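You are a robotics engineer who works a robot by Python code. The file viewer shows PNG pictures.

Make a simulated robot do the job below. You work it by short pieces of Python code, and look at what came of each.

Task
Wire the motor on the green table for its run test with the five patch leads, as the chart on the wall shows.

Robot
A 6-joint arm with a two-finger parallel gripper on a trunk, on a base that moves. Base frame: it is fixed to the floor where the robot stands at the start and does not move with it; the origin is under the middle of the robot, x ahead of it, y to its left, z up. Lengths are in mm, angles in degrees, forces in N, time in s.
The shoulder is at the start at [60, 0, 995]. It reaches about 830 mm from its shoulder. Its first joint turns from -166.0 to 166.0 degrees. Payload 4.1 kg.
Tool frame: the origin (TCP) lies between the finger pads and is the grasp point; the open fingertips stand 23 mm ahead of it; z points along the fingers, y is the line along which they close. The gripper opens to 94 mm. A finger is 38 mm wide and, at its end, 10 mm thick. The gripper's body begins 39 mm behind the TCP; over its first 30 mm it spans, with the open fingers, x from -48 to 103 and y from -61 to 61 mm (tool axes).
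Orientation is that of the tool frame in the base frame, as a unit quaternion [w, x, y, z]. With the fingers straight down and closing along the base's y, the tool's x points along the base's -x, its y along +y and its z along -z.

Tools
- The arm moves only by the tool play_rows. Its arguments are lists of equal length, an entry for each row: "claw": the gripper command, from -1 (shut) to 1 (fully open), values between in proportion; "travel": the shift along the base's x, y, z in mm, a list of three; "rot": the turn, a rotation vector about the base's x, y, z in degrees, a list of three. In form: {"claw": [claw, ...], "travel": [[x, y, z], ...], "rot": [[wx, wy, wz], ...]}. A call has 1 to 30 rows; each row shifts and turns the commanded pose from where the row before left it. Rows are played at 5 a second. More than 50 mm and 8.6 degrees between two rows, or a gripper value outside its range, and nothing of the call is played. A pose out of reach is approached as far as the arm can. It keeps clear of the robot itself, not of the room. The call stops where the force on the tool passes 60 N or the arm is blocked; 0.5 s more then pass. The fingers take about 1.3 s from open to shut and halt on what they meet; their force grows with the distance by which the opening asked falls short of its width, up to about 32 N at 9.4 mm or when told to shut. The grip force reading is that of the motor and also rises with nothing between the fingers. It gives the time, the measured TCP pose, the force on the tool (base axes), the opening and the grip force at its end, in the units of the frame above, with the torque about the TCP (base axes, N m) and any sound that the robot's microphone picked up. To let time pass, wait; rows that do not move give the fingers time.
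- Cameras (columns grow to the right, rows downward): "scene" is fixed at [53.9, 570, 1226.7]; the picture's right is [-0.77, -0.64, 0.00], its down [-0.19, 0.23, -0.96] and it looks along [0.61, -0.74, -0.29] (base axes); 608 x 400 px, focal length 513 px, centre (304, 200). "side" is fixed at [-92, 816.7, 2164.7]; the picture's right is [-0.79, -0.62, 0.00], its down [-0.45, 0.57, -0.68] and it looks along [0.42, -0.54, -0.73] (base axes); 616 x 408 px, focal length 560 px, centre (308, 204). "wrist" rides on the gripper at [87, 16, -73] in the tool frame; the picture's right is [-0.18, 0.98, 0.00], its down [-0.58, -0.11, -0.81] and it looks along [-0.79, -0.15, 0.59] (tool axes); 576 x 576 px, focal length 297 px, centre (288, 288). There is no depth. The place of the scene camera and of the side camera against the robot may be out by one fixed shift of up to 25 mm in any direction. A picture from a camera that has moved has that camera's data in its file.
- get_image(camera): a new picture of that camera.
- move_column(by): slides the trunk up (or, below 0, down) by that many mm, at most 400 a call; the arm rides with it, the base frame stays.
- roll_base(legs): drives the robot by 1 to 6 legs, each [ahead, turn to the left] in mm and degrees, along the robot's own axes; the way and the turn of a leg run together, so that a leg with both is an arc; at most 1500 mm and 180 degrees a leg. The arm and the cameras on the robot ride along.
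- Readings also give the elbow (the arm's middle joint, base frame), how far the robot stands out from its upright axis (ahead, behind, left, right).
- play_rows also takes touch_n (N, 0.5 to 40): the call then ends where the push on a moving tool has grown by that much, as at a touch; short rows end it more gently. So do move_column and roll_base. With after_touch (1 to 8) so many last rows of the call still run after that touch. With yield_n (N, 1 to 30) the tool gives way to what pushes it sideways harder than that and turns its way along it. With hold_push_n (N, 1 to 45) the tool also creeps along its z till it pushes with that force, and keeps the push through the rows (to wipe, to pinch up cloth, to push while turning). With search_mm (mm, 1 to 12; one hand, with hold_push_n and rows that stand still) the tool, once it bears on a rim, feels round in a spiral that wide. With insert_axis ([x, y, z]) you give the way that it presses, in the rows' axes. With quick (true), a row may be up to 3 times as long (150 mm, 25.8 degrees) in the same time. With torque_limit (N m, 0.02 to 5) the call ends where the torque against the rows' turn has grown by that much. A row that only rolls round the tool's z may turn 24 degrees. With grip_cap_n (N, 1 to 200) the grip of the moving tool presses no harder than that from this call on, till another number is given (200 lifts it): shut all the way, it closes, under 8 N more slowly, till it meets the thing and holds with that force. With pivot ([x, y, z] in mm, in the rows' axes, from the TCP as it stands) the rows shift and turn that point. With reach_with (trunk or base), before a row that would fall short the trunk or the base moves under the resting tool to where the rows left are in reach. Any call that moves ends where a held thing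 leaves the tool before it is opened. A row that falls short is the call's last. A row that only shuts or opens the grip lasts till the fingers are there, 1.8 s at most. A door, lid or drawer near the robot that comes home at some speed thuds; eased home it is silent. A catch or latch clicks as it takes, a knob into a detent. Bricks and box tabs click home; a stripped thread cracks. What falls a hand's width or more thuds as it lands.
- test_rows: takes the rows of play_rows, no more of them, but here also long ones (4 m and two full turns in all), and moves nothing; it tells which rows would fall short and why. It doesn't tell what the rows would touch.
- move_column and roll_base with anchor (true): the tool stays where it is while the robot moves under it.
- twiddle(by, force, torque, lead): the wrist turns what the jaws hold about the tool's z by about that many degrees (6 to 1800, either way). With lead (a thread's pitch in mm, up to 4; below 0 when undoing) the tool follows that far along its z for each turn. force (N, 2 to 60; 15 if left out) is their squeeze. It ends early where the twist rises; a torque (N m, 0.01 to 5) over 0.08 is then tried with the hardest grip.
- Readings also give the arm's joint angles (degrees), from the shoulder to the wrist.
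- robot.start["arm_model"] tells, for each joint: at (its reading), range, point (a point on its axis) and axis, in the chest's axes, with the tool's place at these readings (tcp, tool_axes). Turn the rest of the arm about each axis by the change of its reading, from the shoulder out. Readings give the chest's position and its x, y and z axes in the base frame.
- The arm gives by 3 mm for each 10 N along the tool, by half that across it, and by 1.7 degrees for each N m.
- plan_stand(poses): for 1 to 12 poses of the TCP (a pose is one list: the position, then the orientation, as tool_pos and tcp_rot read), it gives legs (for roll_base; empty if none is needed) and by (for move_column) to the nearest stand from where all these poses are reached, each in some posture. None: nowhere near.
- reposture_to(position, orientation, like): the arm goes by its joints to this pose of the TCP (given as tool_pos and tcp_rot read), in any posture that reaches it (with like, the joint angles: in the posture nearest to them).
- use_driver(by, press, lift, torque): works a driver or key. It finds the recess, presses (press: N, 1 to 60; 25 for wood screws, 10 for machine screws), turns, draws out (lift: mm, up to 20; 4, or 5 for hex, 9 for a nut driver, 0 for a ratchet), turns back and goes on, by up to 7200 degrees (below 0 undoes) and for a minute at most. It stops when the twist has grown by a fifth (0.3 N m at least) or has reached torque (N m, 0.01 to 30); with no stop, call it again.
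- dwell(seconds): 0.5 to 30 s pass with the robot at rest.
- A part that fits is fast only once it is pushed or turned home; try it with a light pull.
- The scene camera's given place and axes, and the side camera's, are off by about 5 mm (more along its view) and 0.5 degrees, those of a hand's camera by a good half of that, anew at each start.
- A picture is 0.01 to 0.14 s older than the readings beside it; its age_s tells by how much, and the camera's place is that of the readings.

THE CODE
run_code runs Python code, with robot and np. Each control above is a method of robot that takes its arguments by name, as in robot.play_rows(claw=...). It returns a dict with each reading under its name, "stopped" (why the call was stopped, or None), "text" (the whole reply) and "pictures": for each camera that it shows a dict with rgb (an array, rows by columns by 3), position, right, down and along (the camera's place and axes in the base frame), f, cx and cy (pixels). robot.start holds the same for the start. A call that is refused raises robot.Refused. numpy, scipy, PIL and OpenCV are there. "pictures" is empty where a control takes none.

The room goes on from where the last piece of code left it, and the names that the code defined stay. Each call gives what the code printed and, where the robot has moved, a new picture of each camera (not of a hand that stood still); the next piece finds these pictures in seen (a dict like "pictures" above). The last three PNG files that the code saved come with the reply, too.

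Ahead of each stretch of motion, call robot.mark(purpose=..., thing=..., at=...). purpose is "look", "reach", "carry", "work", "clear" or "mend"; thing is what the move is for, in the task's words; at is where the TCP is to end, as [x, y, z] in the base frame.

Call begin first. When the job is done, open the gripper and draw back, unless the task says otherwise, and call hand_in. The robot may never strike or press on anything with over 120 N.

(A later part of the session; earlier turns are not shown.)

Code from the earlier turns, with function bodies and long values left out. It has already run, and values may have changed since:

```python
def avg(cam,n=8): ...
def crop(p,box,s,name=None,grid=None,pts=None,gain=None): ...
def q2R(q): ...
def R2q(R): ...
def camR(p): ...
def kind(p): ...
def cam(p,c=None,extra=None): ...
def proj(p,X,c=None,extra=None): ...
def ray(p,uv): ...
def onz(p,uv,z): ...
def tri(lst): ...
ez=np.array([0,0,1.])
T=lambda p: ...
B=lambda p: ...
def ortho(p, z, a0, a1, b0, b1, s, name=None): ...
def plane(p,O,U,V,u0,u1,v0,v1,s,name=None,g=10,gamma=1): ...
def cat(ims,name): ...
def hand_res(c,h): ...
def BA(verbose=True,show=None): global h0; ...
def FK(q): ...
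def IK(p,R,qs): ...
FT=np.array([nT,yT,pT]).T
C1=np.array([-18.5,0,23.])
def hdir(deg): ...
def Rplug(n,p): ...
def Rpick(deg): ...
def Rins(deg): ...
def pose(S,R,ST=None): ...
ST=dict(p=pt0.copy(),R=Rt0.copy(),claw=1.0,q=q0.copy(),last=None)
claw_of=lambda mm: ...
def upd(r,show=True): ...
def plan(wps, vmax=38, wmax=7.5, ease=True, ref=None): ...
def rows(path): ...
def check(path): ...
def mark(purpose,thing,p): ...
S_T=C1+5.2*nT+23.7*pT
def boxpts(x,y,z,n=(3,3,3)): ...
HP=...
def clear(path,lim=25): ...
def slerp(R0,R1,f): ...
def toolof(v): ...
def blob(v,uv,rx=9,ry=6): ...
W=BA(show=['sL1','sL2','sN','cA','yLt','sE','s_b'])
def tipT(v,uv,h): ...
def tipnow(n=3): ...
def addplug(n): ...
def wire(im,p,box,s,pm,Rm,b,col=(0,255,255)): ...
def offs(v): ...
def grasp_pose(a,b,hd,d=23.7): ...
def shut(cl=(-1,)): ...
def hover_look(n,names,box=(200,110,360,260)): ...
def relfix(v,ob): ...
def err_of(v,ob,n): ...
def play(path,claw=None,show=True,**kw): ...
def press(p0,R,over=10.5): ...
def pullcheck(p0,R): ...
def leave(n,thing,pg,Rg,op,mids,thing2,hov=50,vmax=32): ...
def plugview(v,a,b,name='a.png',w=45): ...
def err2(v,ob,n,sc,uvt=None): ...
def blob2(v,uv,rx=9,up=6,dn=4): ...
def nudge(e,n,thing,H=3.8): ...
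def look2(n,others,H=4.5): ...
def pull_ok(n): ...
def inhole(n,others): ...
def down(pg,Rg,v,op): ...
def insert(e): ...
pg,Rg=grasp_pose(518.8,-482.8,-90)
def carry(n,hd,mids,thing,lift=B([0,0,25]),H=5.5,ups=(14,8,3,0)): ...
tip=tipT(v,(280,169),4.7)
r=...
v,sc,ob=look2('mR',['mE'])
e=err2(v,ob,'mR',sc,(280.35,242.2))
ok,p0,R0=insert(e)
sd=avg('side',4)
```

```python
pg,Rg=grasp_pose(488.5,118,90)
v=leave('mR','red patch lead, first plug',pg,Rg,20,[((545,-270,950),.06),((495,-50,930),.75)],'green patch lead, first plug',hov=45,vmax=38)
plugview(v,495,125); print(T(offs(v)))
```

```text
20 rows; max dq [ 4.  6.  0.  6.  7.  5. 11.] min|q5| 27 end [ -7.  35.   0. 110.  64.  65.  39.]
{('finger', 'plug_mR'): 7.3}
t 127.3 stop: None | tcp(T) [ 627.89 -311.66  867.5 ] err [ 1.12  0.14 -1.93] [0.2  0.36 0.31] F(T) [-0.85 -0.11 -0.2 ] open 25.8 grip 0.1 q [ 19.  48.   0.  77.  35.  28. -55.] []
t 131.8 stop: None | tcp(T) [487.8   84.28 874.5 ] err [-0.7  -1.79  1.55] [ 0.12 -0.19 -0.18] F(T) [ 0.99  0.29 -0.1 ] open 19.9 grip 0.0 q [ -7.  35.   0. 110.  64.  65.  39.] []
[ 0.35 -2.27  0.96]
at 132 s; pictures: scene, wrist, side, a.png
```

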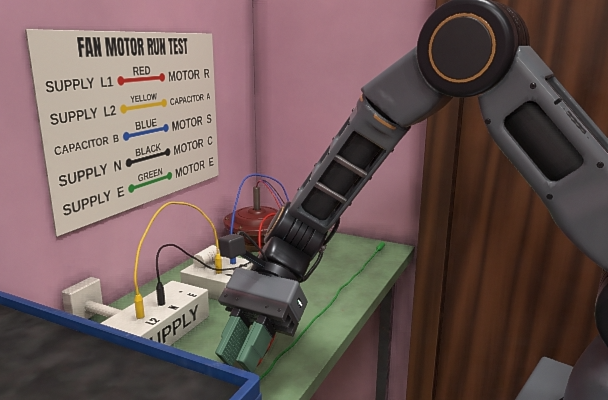

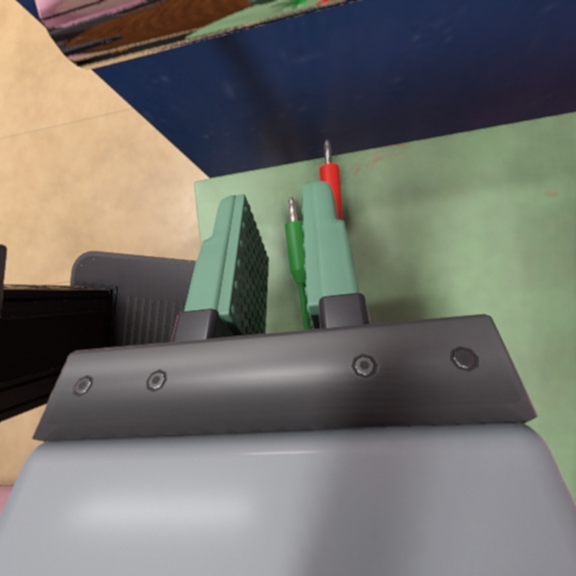

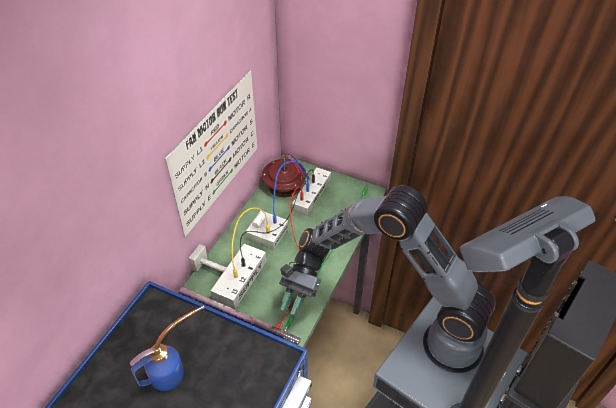

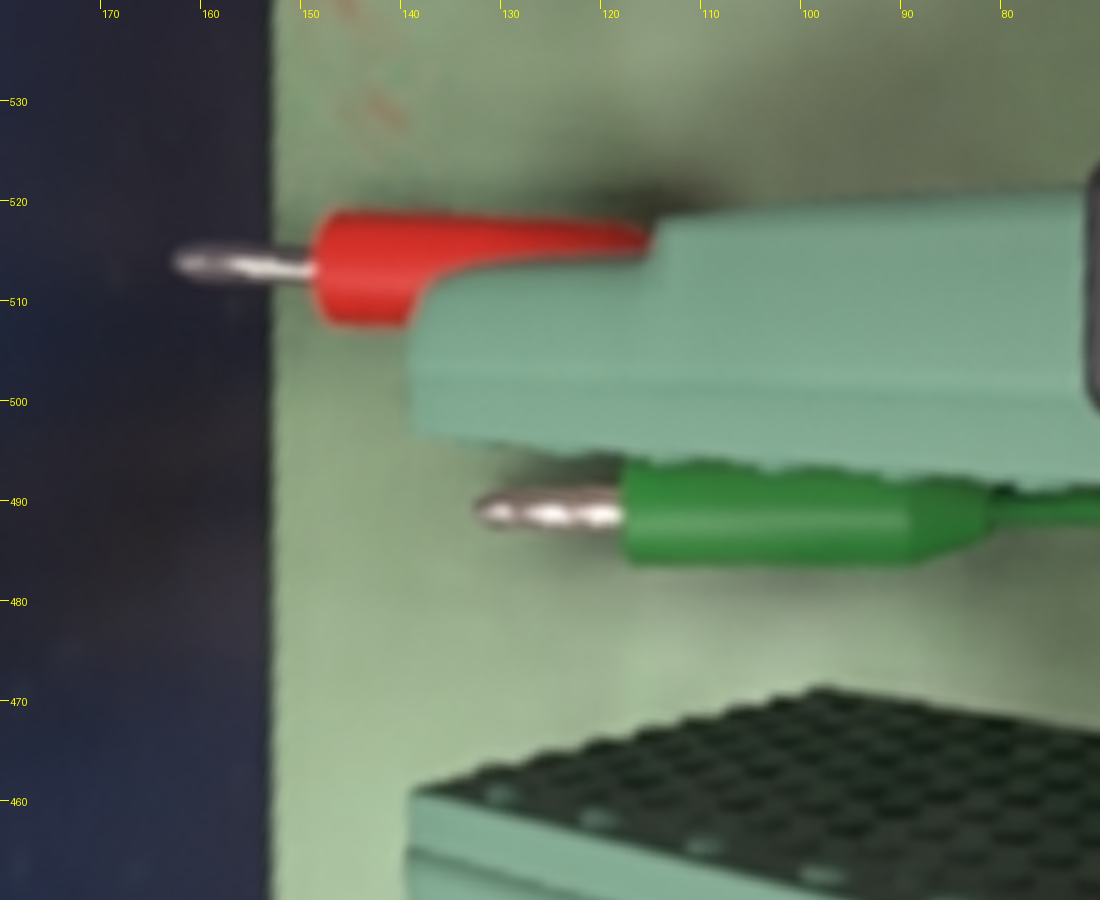

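```python
pg,Rg=grasp_pose(488.0,117.6,90)
mark('reach','green patch lead, first plug',pg)
r=down(pg,Rg,v,20)
if not r['stopped'] and r['wrist_force'][2]<7 and (ST['mp']+ST['mR']@C1)[2]<802: v=shut()
```

```text
{('finger', 'table'): 0.0}
t 133.1 stop: None | tcp(T) [488.61  87.79 828.5 ] err [ 1.72 -0.09  1.27] [ 0.12 -0.19 -0.18] F(T) [0.   2.26 2.6 ] open 19.8 grip 0.0 q [ -7.  41.   0. 109.  67.  62.  33.] []
C1 [487.68  96.47 799.45] [488.74  96.06 800.16]
t 133.9 stop: None | tcp(T) [487.24  87.18 827.9 ] err [ 0.35 -0.7   0.37] [ 0.18 -0.04 -0.29] F(T) [-2.11 -0.24  4.5 ] open 10.7 grip 32.3 q [ -7.  41.   0. 109.  67.  63.  33.] []
C1 [487.7   94.68 798.73] [487.32  95.49 799.58]
at 134 s; pictures: scene, wrist, side, c.png, a.png
```

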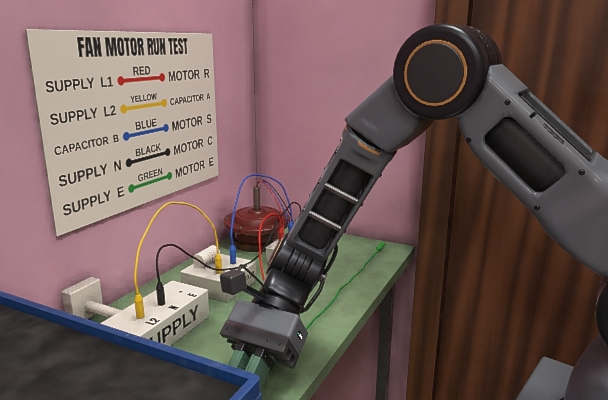

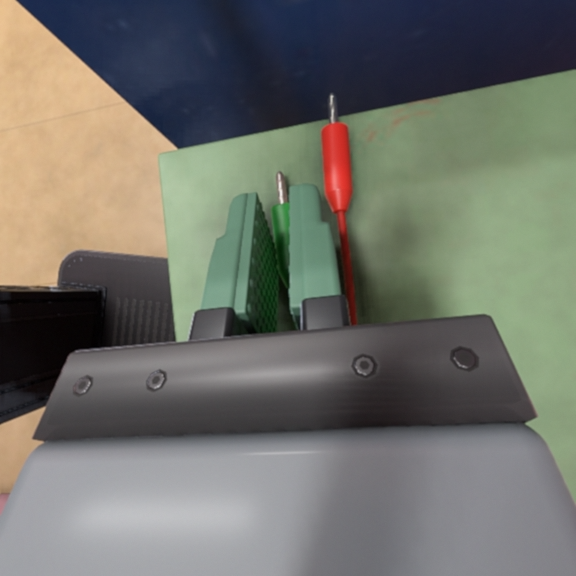

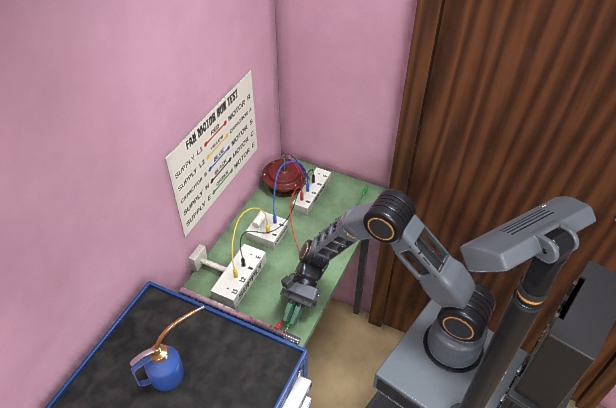

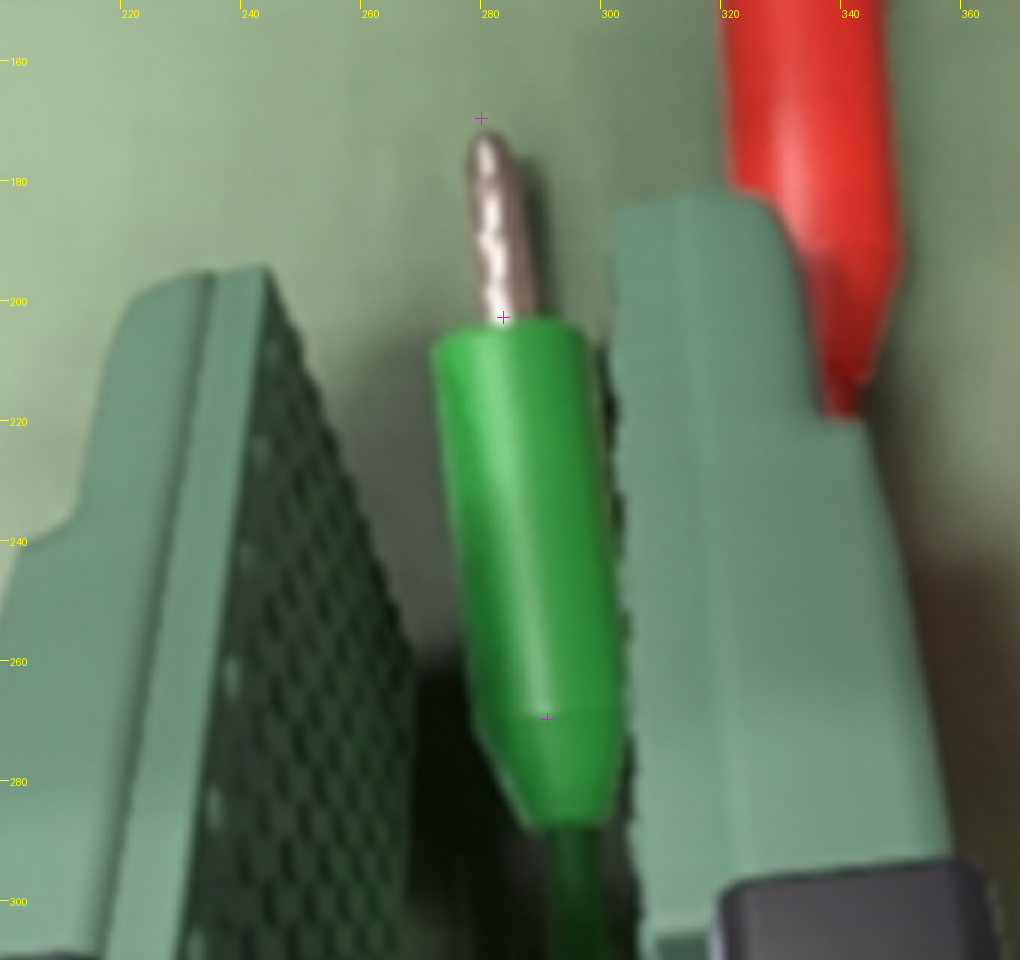

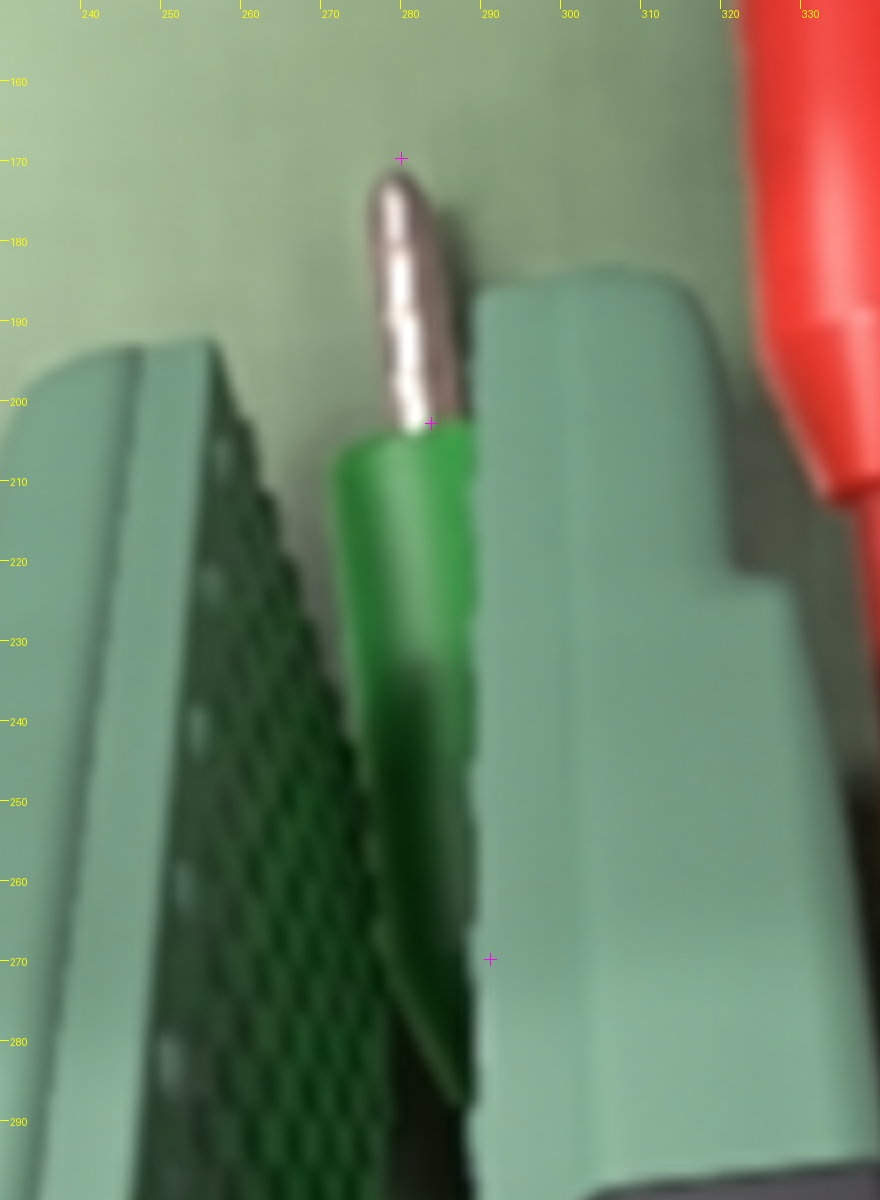

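```python
tip=tipT(v,(279.6,171),5.3); print((tip-C1)@FT)
r=carry('sE',180,[((530,48,872),.45),((600,3,888),.9),((652,-30,876),1)],'green patch lead to SUPPLY E',lift=B([0,-14,24]),H=4.5,ups=(3,1.2,0))
v,sc,ob=look2('sE',[]); e=err2(v,ob,'sE',sc)
crop(sc,(130,150,420,400),4,'b.png')
```

```text
[ 5.3  -0.34 38.16]
22 rows; max dq [2. 4. 0. 5. 5. 5. 6.] min|q5| 14 end [-11.  36.   0.  92.   4.  17.  -6.]
{('finger', 'table'): 12.2}
t 138.8 stop: None | tcp(T) [659.29 -31.5  899.5 ] err [-0.74  0.52  0.24] [0.06 0.11 0.25] F(T) [ 0.07  0.29 -0.9 ] open 10.7 grip 32.1 q [-11.  36.   0.  92.   6.  17.  -7.] []
shift [ 0.02 -0.17  1.38] 0.0 socket - tip [ 1.98 -1.55 -3.99] res [ 0.01 -0.15  0.55 -0.15  1.18  0.  ]
at 139 s; pictures: scene, wrist, side, a.png, b.png
```

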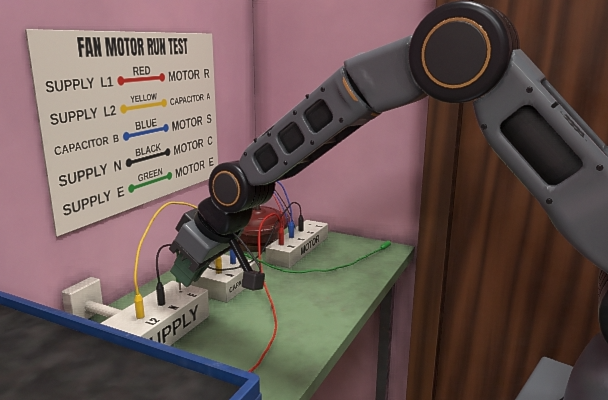

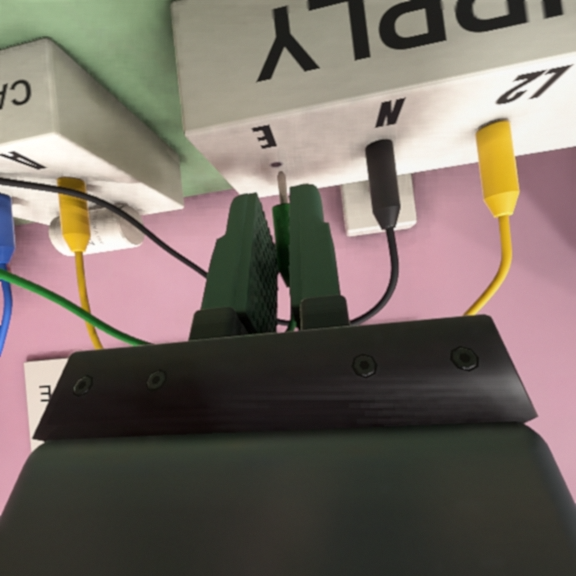

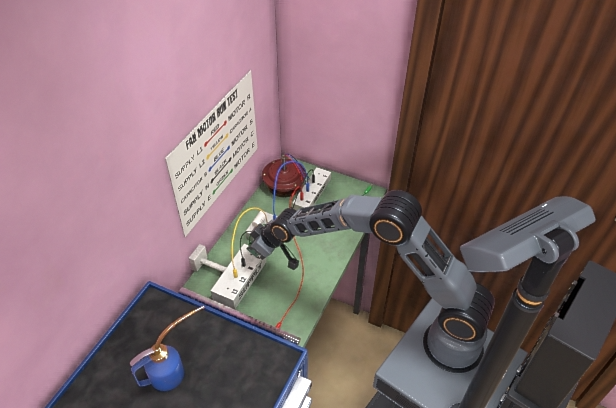

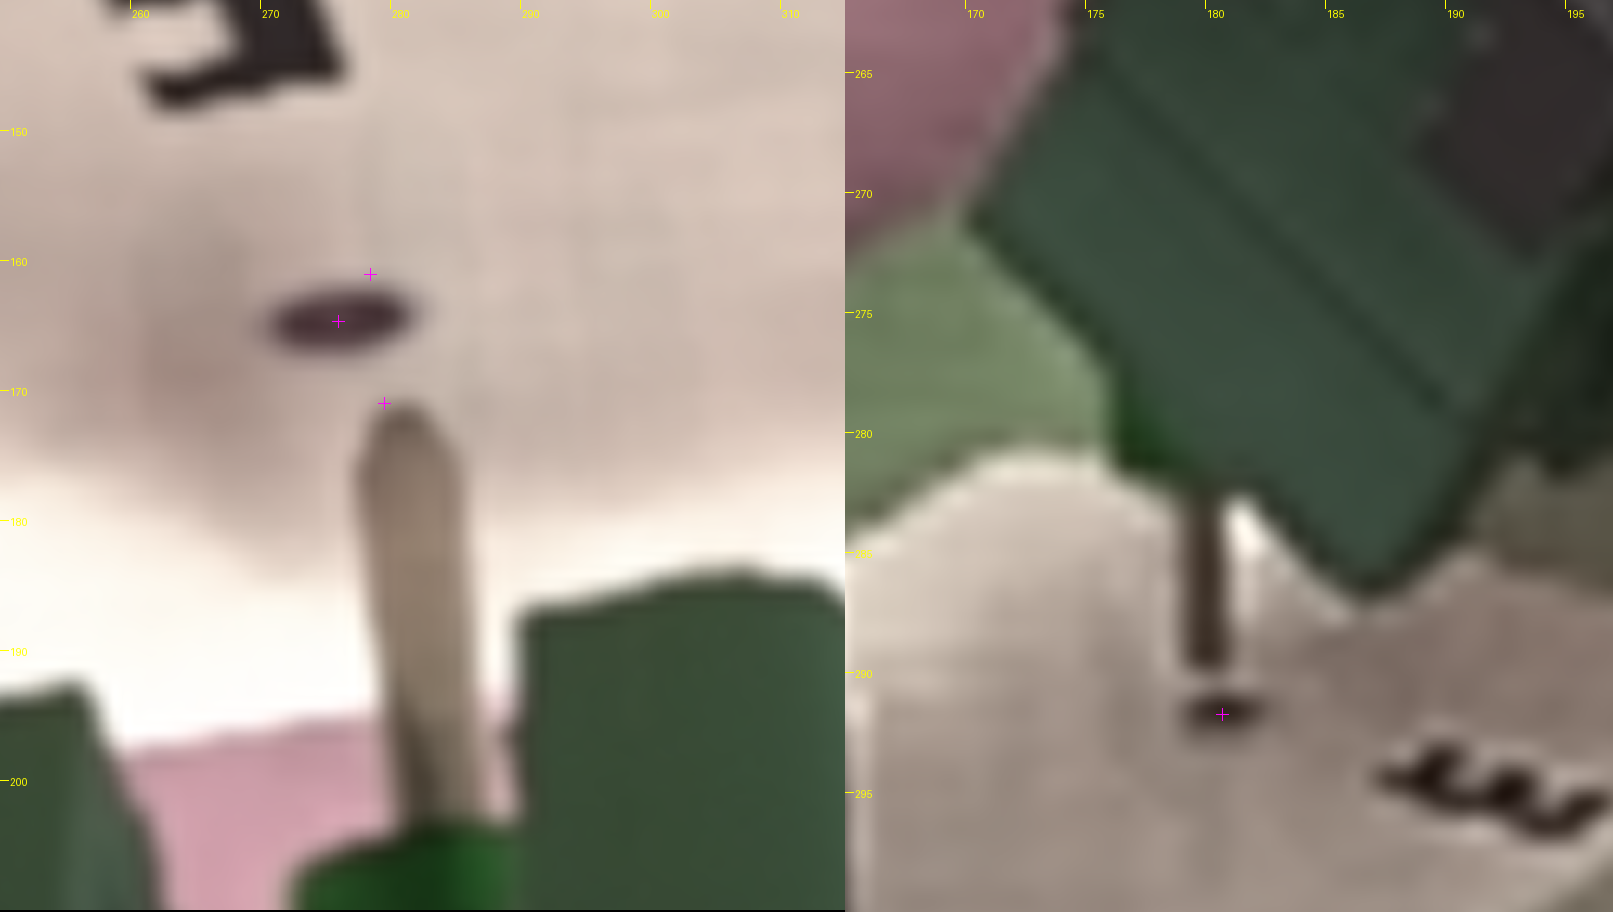

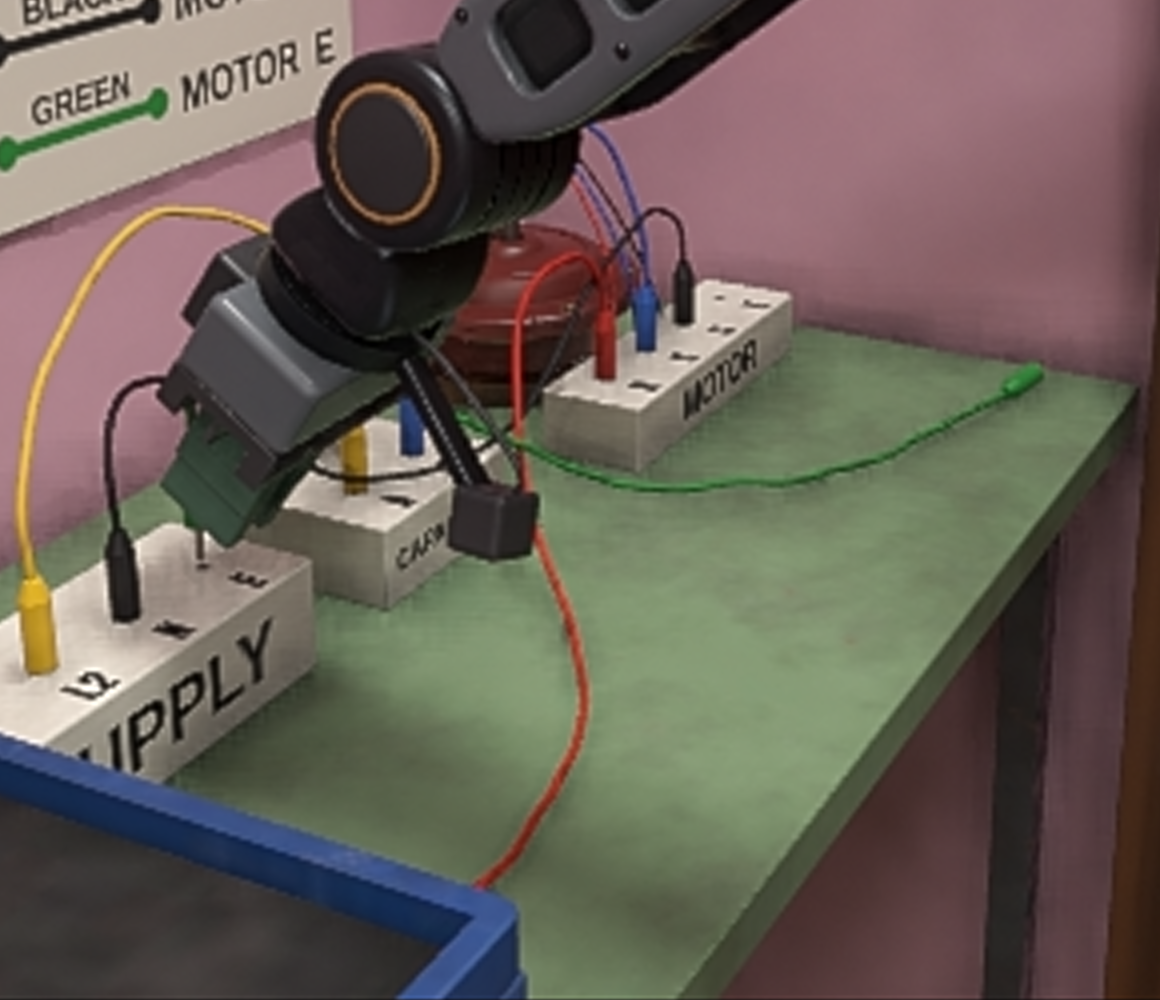

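```python
tip=tipT(v,(281.0,170.7),5.3)
e=err2(v,ob,'sE',sc,(180.1,290.3))
mark('work','green patch lead into SUPPLY E',ST['p']+e-15*ez)
ok,p0,R0=insert(e)
if ok: print(pull_ok('sE'))
else:
    v=avg('wrist',4); crop(v,(255,150,305,210),16,'a.png',grid=10)
sd=avg('side',4); sc=avg('scene',4); cat([ortho(x,805.2,430,560,-530,-380,5) for x in (sd,sc)],'c.png')
```

```text
shift [-0.6  -0.1   1.66] 0.3144539712546633 socket - tip [ 1.07 -2.08 -3.57] res [-0.11 -0.2  -0.15 -0.22  1.49  0.52  0.57  0.11]
t 140.1 stop: None | tcp(T) [660.8 -33.9 891. ] err [0.13 0.2  3.31] [0.06 0.11 0.25] F(T) [-3.23  1.15  2.3 ] open 10.7 grip 32.2 q [-10.  37.   0.  92.   6.  16.  -8.] []
t 141.4 stop: None | tcp(T) [660.55 -33.63 881.  ] err [ 0.89  0.46 11.31] [ 0.15 -0.39  0.51] F(T) [-1.04  1.26 16.3 ] open 10.7 grip 32.1 q [-10.  38.   0.  93.   7.  14. -10.] [('heard', 'snap')]
snap True tip z 833.2389876935925 834.7568796468455
t 142.4 stop: None | tcp(T) [660.1  -34.25 879.8 ] err [-0.56 -0.15 -2.89] [0.13 0.48 0.28] F(T) [-1.13  0.46 -7.5 ] open 10.7 grip 32.5 q [-10.  38.   0.  92.   7.  15.  -9.] []
pull -7.5 tip z 832.5373598734884 833.2144303549284
True
at 142 s; pictures: scene, wrist, side, b.png, c.png
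```

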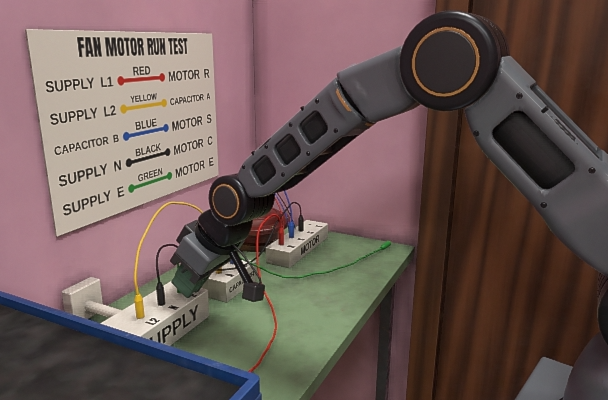

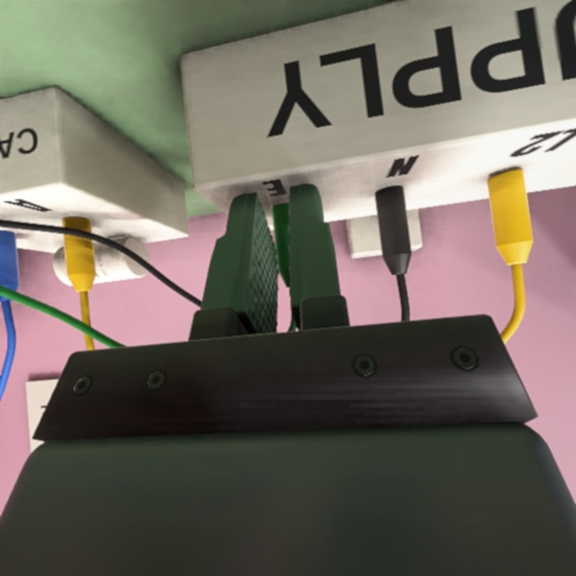

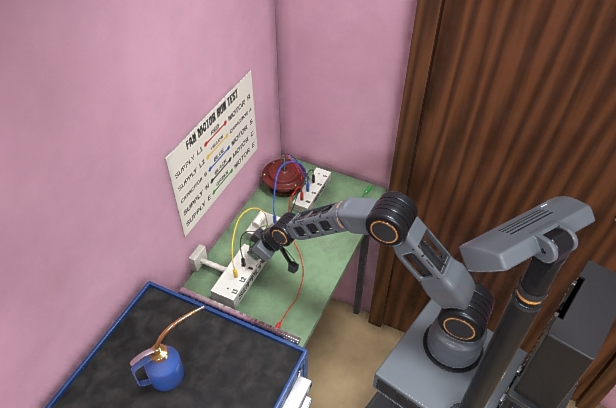

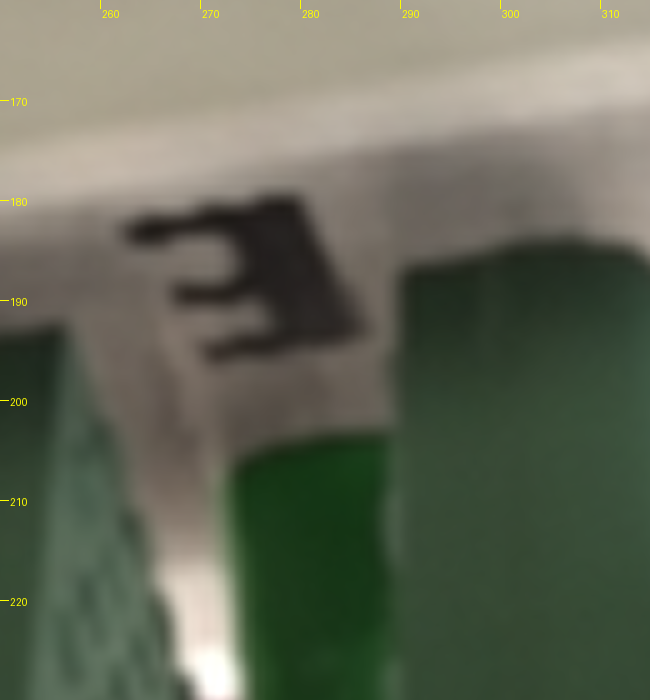

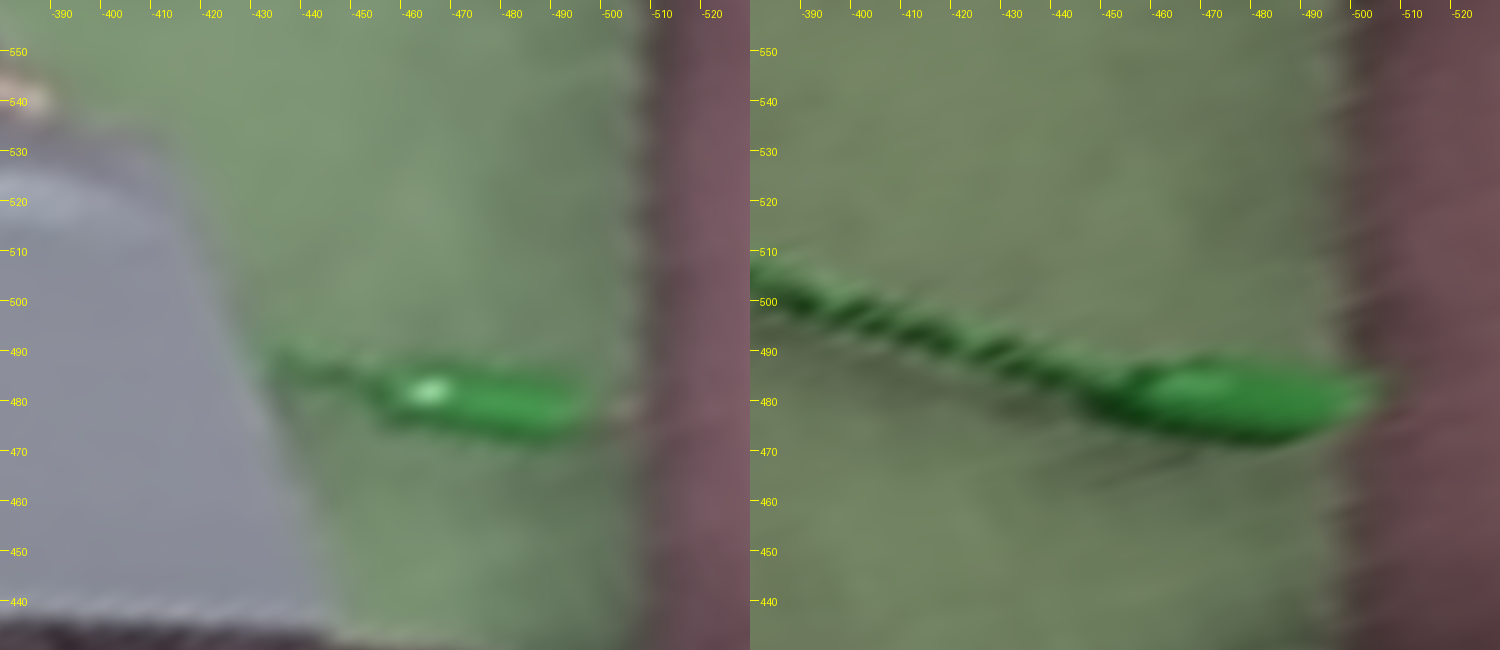

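```python
pg,Rg=grasp_pose(513.2,147.7,89)
v=leave('sE','green patch lead, first plug',pg,Rg,22,[((555,30,935),.5)],'red patch lead, second plug',hov=36,vmax=32)
plugview(v,513,135); print(T(offs(v)))
```

```text
19 rows; max dq [1. 5. 0. 5. 6. 6. 4.] min|q5| 15 end [-11.  39.   0. 105.  67.  63.  42.]
{('finger', 'plug_sE'): 1.1}
t 143.9 stop: None | tcp(T) [660.41 -34.22 880.3 ] err [-0.25 -0.12 -2.39] [0.03 0.69 0.15] F(T) [-1.01 -0.38 -0.6 ] open 26.4 grip 0.1 q [-10.  38.   0.  92.   7.  15.  -9.] []
t 148.2 stop: None | tcp(T) [513.4  115.46 865.1 ] err [ 0.76 -0.32  1.15] [ 0.23 -0.27 -0.43] F(T) [ 0.01 -0.41  0.3 ] open 22.5 grip 0.1 q [-11.  39.   0. 105.  68.  63.  41.] []
[ 1.17 -0.36  0.06]
at 148 s; pictures: scene, wrist, side, a.png
```

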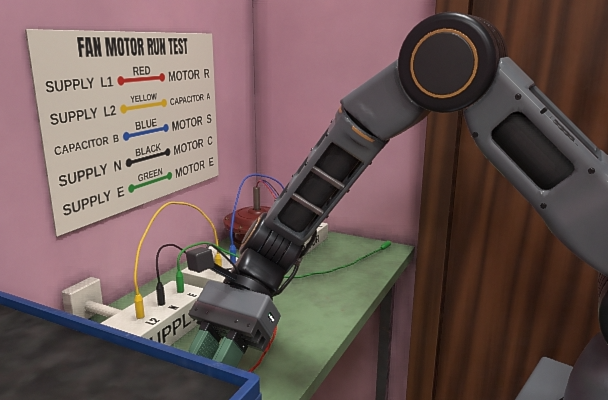

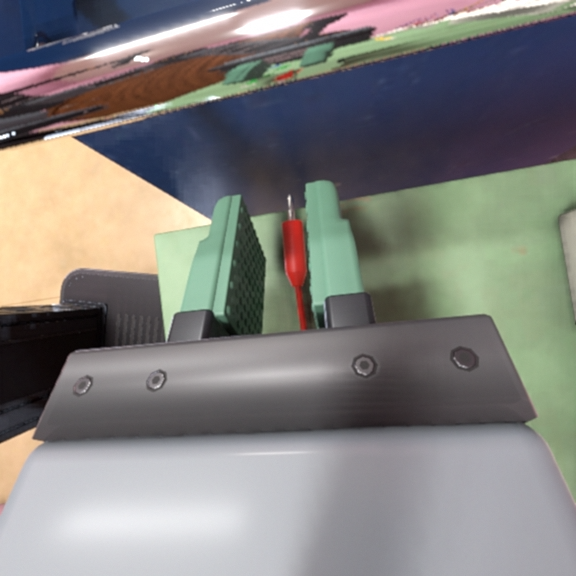

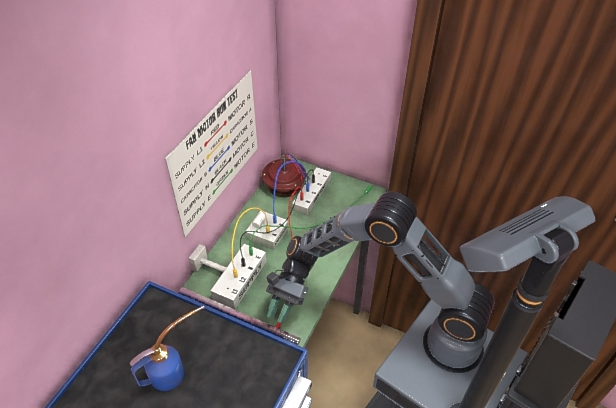

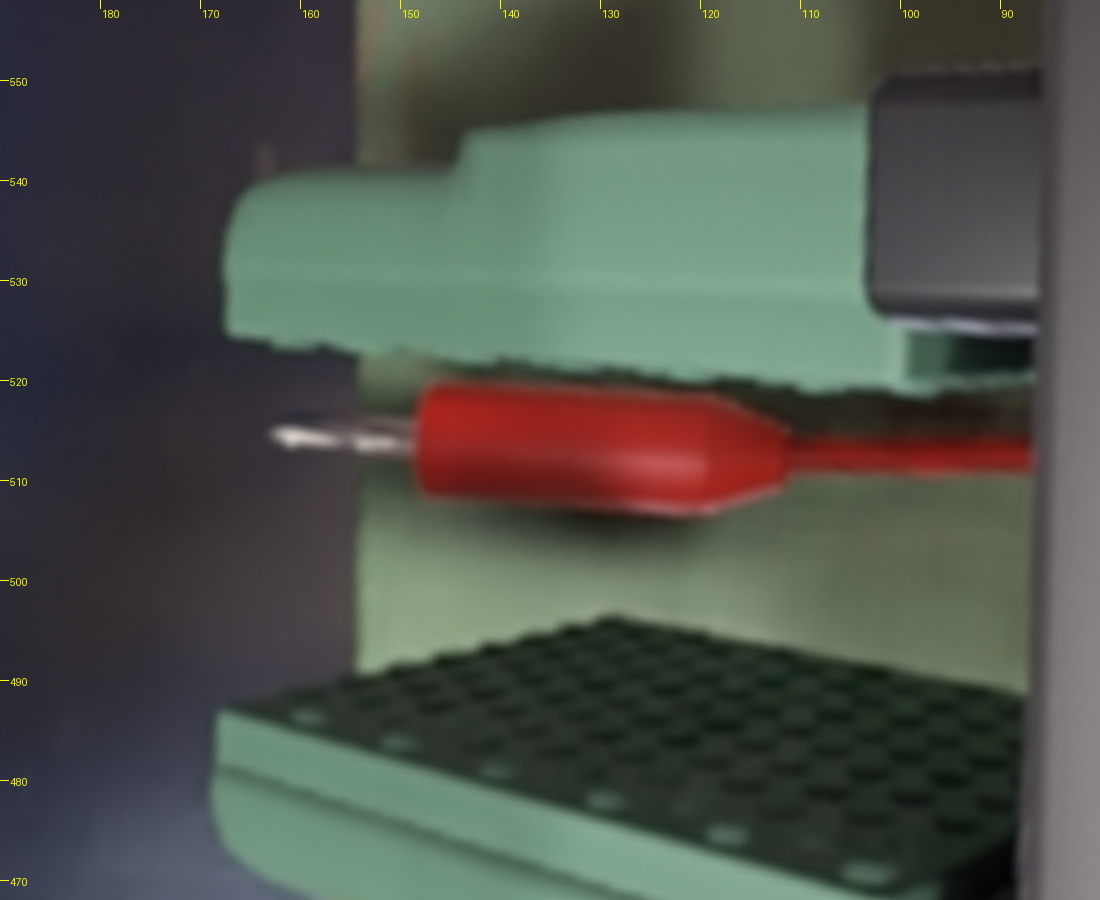

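```python
pg,Rg=grasp_pose(513.8,148.1,88,d=24.2)
mark('reach','red patch lead, second plug',pg)
r=down(pg,Rg,v,22)
if not r['stopped'] and r['wrist_force'][2]<7 and (ST['mp']+ST['mR']@C1)[2]<802: v=shut()
```

```text
{('finger', 'table'): 0.0}
t 149.5 stop: None | tcp(T) [511.26 114.61 828.7 ] err [-0.15 -1.39  0.8 ] [ 0.2  -0.3  -0.44] F(T) [-0.06 -0.7   4.1 ] open 22.5 grip 0.1 q [-11.  43.   0. 105.  70.  61.  37.] []
C1 [513.18 123.89 798.98] [511.78 122.9  800.37]
t 150.5 stop: None | tcp(T) [511.1  114.34 828.7 ] err [-0.31 -1.66  0.5 ] [-0.1  -0.25 -0.41] F(T) [-0.6  -0.38 -0.1 ] open 10.8 grip 32.2 q [-11.  43.   0. 105.  70.  60.  37.] []
C1 [513.42 124.68 798.72] [511.56 122.49 800.33]
at 151 s; pictures: scene, wrist, side, c.png, a.png
```

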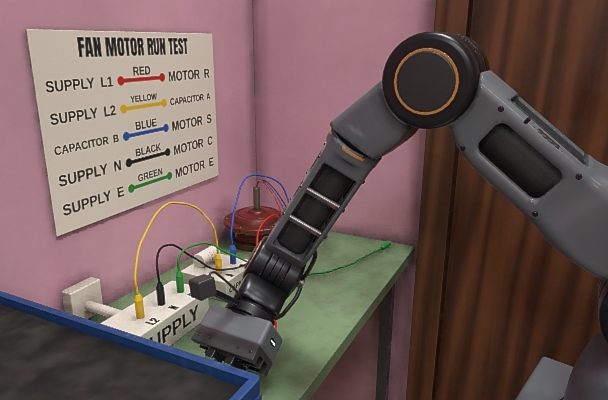

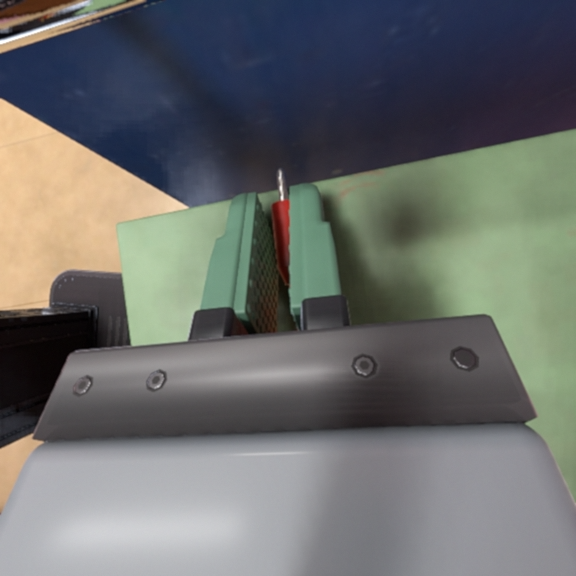

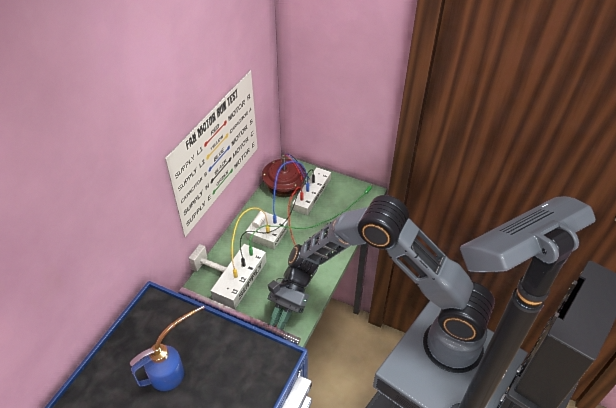

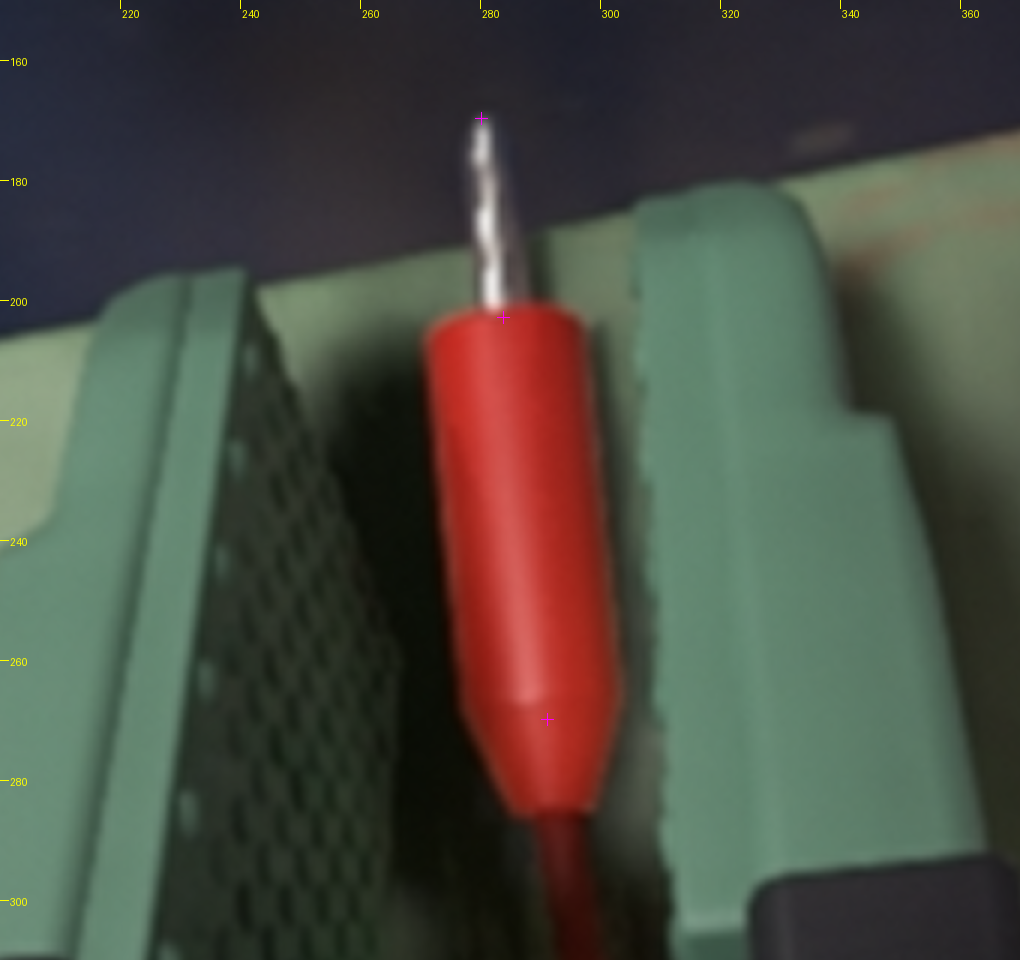

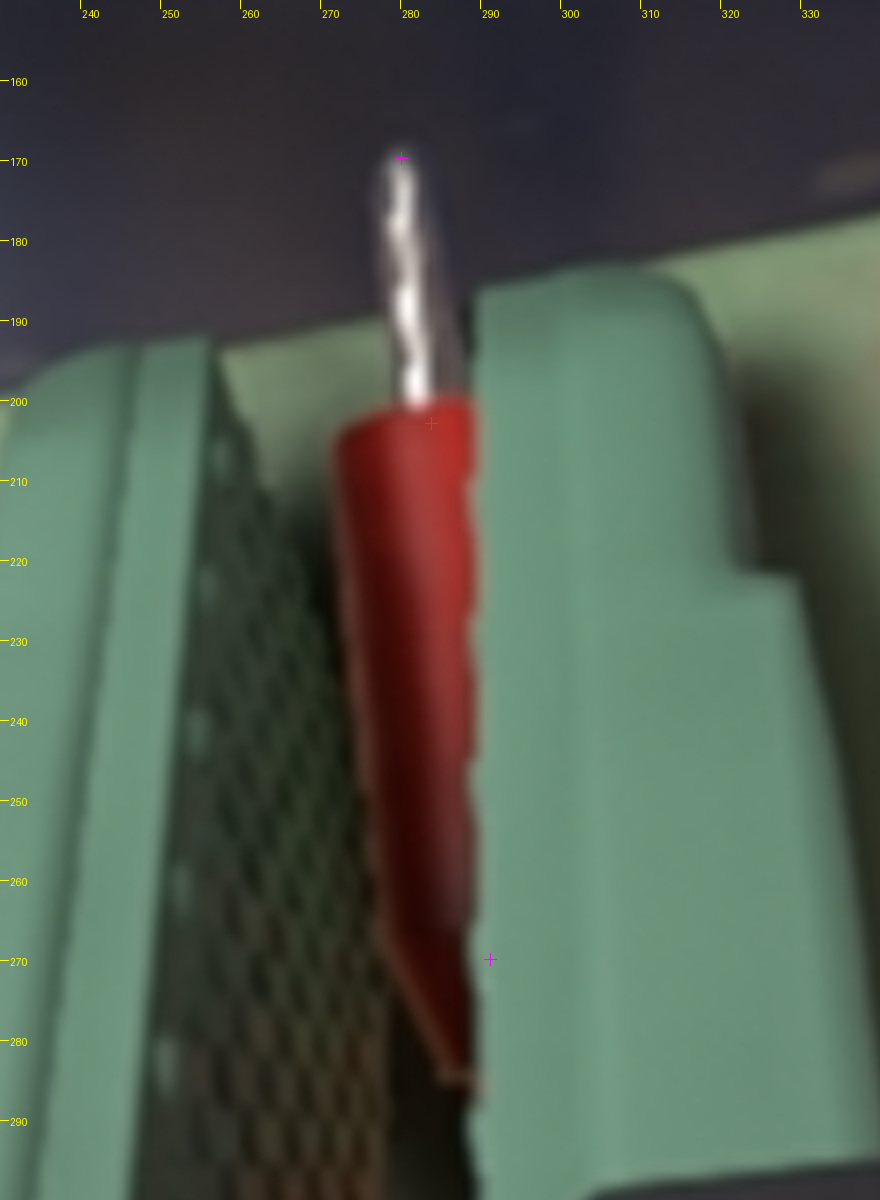

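```python
tip=tipT(v,(280.3,168.2),5.2); print((tip-C1)@FT)
mids=[((560,92,872),.45),((610,90,890),.85),((655,100,890),1)]; lift=B([2,-24,22])
Ri=Rins(183); R0=ST['R'].copy(); S0=ST['p']+R0@S_T
tp=plan([pose(S0+lift,R0)]+[pose(B(m),slerp(R0,Ri,f)) for m,f in mids]+[pose(W['sL1']+15*ez,Ri,tip)],vmax=27,wmax=7.6,ref=S_T)
allp=np.vstack([T(p+np.vstack(list(HP.values()))@R.T) for p,R in tp]); print('max b',allp[:,1].max(),'max b below z 925',allp[allp[:,2]<925,1].max())
if allp[allp[:,2]<925,1].max()<163 and allp[:,1].max()<200:
    r=carry('sL1',183,mids,'red patch lead to SUPPLY L1',lift=lift,H=5,ups=(10,5,2,0))
    v,sc,ob=look2('sL1',[]); e=err2(v,ob,'sL1',sc)
    crop(v,(0,20,576,330),3,'b.png',grid=20)
```

```text
[ 5.2   0.1  39.39]
max b 155.1238069497185 max b below z 925 135.48375399607636
23 rows; max dq [2. 4. 0. 5. 9. 4. 3.] min|q5| 19 end [-25.  38.   0.  89. -16.  19.  23.]
{('finger', 'table'): 9.6}
t 155.5 stop: None | tcp(T) [659.19 101.17 902.1 ] err [-0.89  0.17  1.07] [0.49 0.17 0.06] F(T) [0.12 0.08 1.1 ] open 10.8 grip 31.7 q [-25.  38.   0.  89. -15.  19.  22.] []
shift [0.94 1.57 0.45] 0.0 socket - tip [ 1.08 -0.62 -5.38] res [-0.14 -0.07  0.18  1.11  0.71  0.  ]
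at 156 s; pictures: scene, wrist, side, a.png, b.png
```

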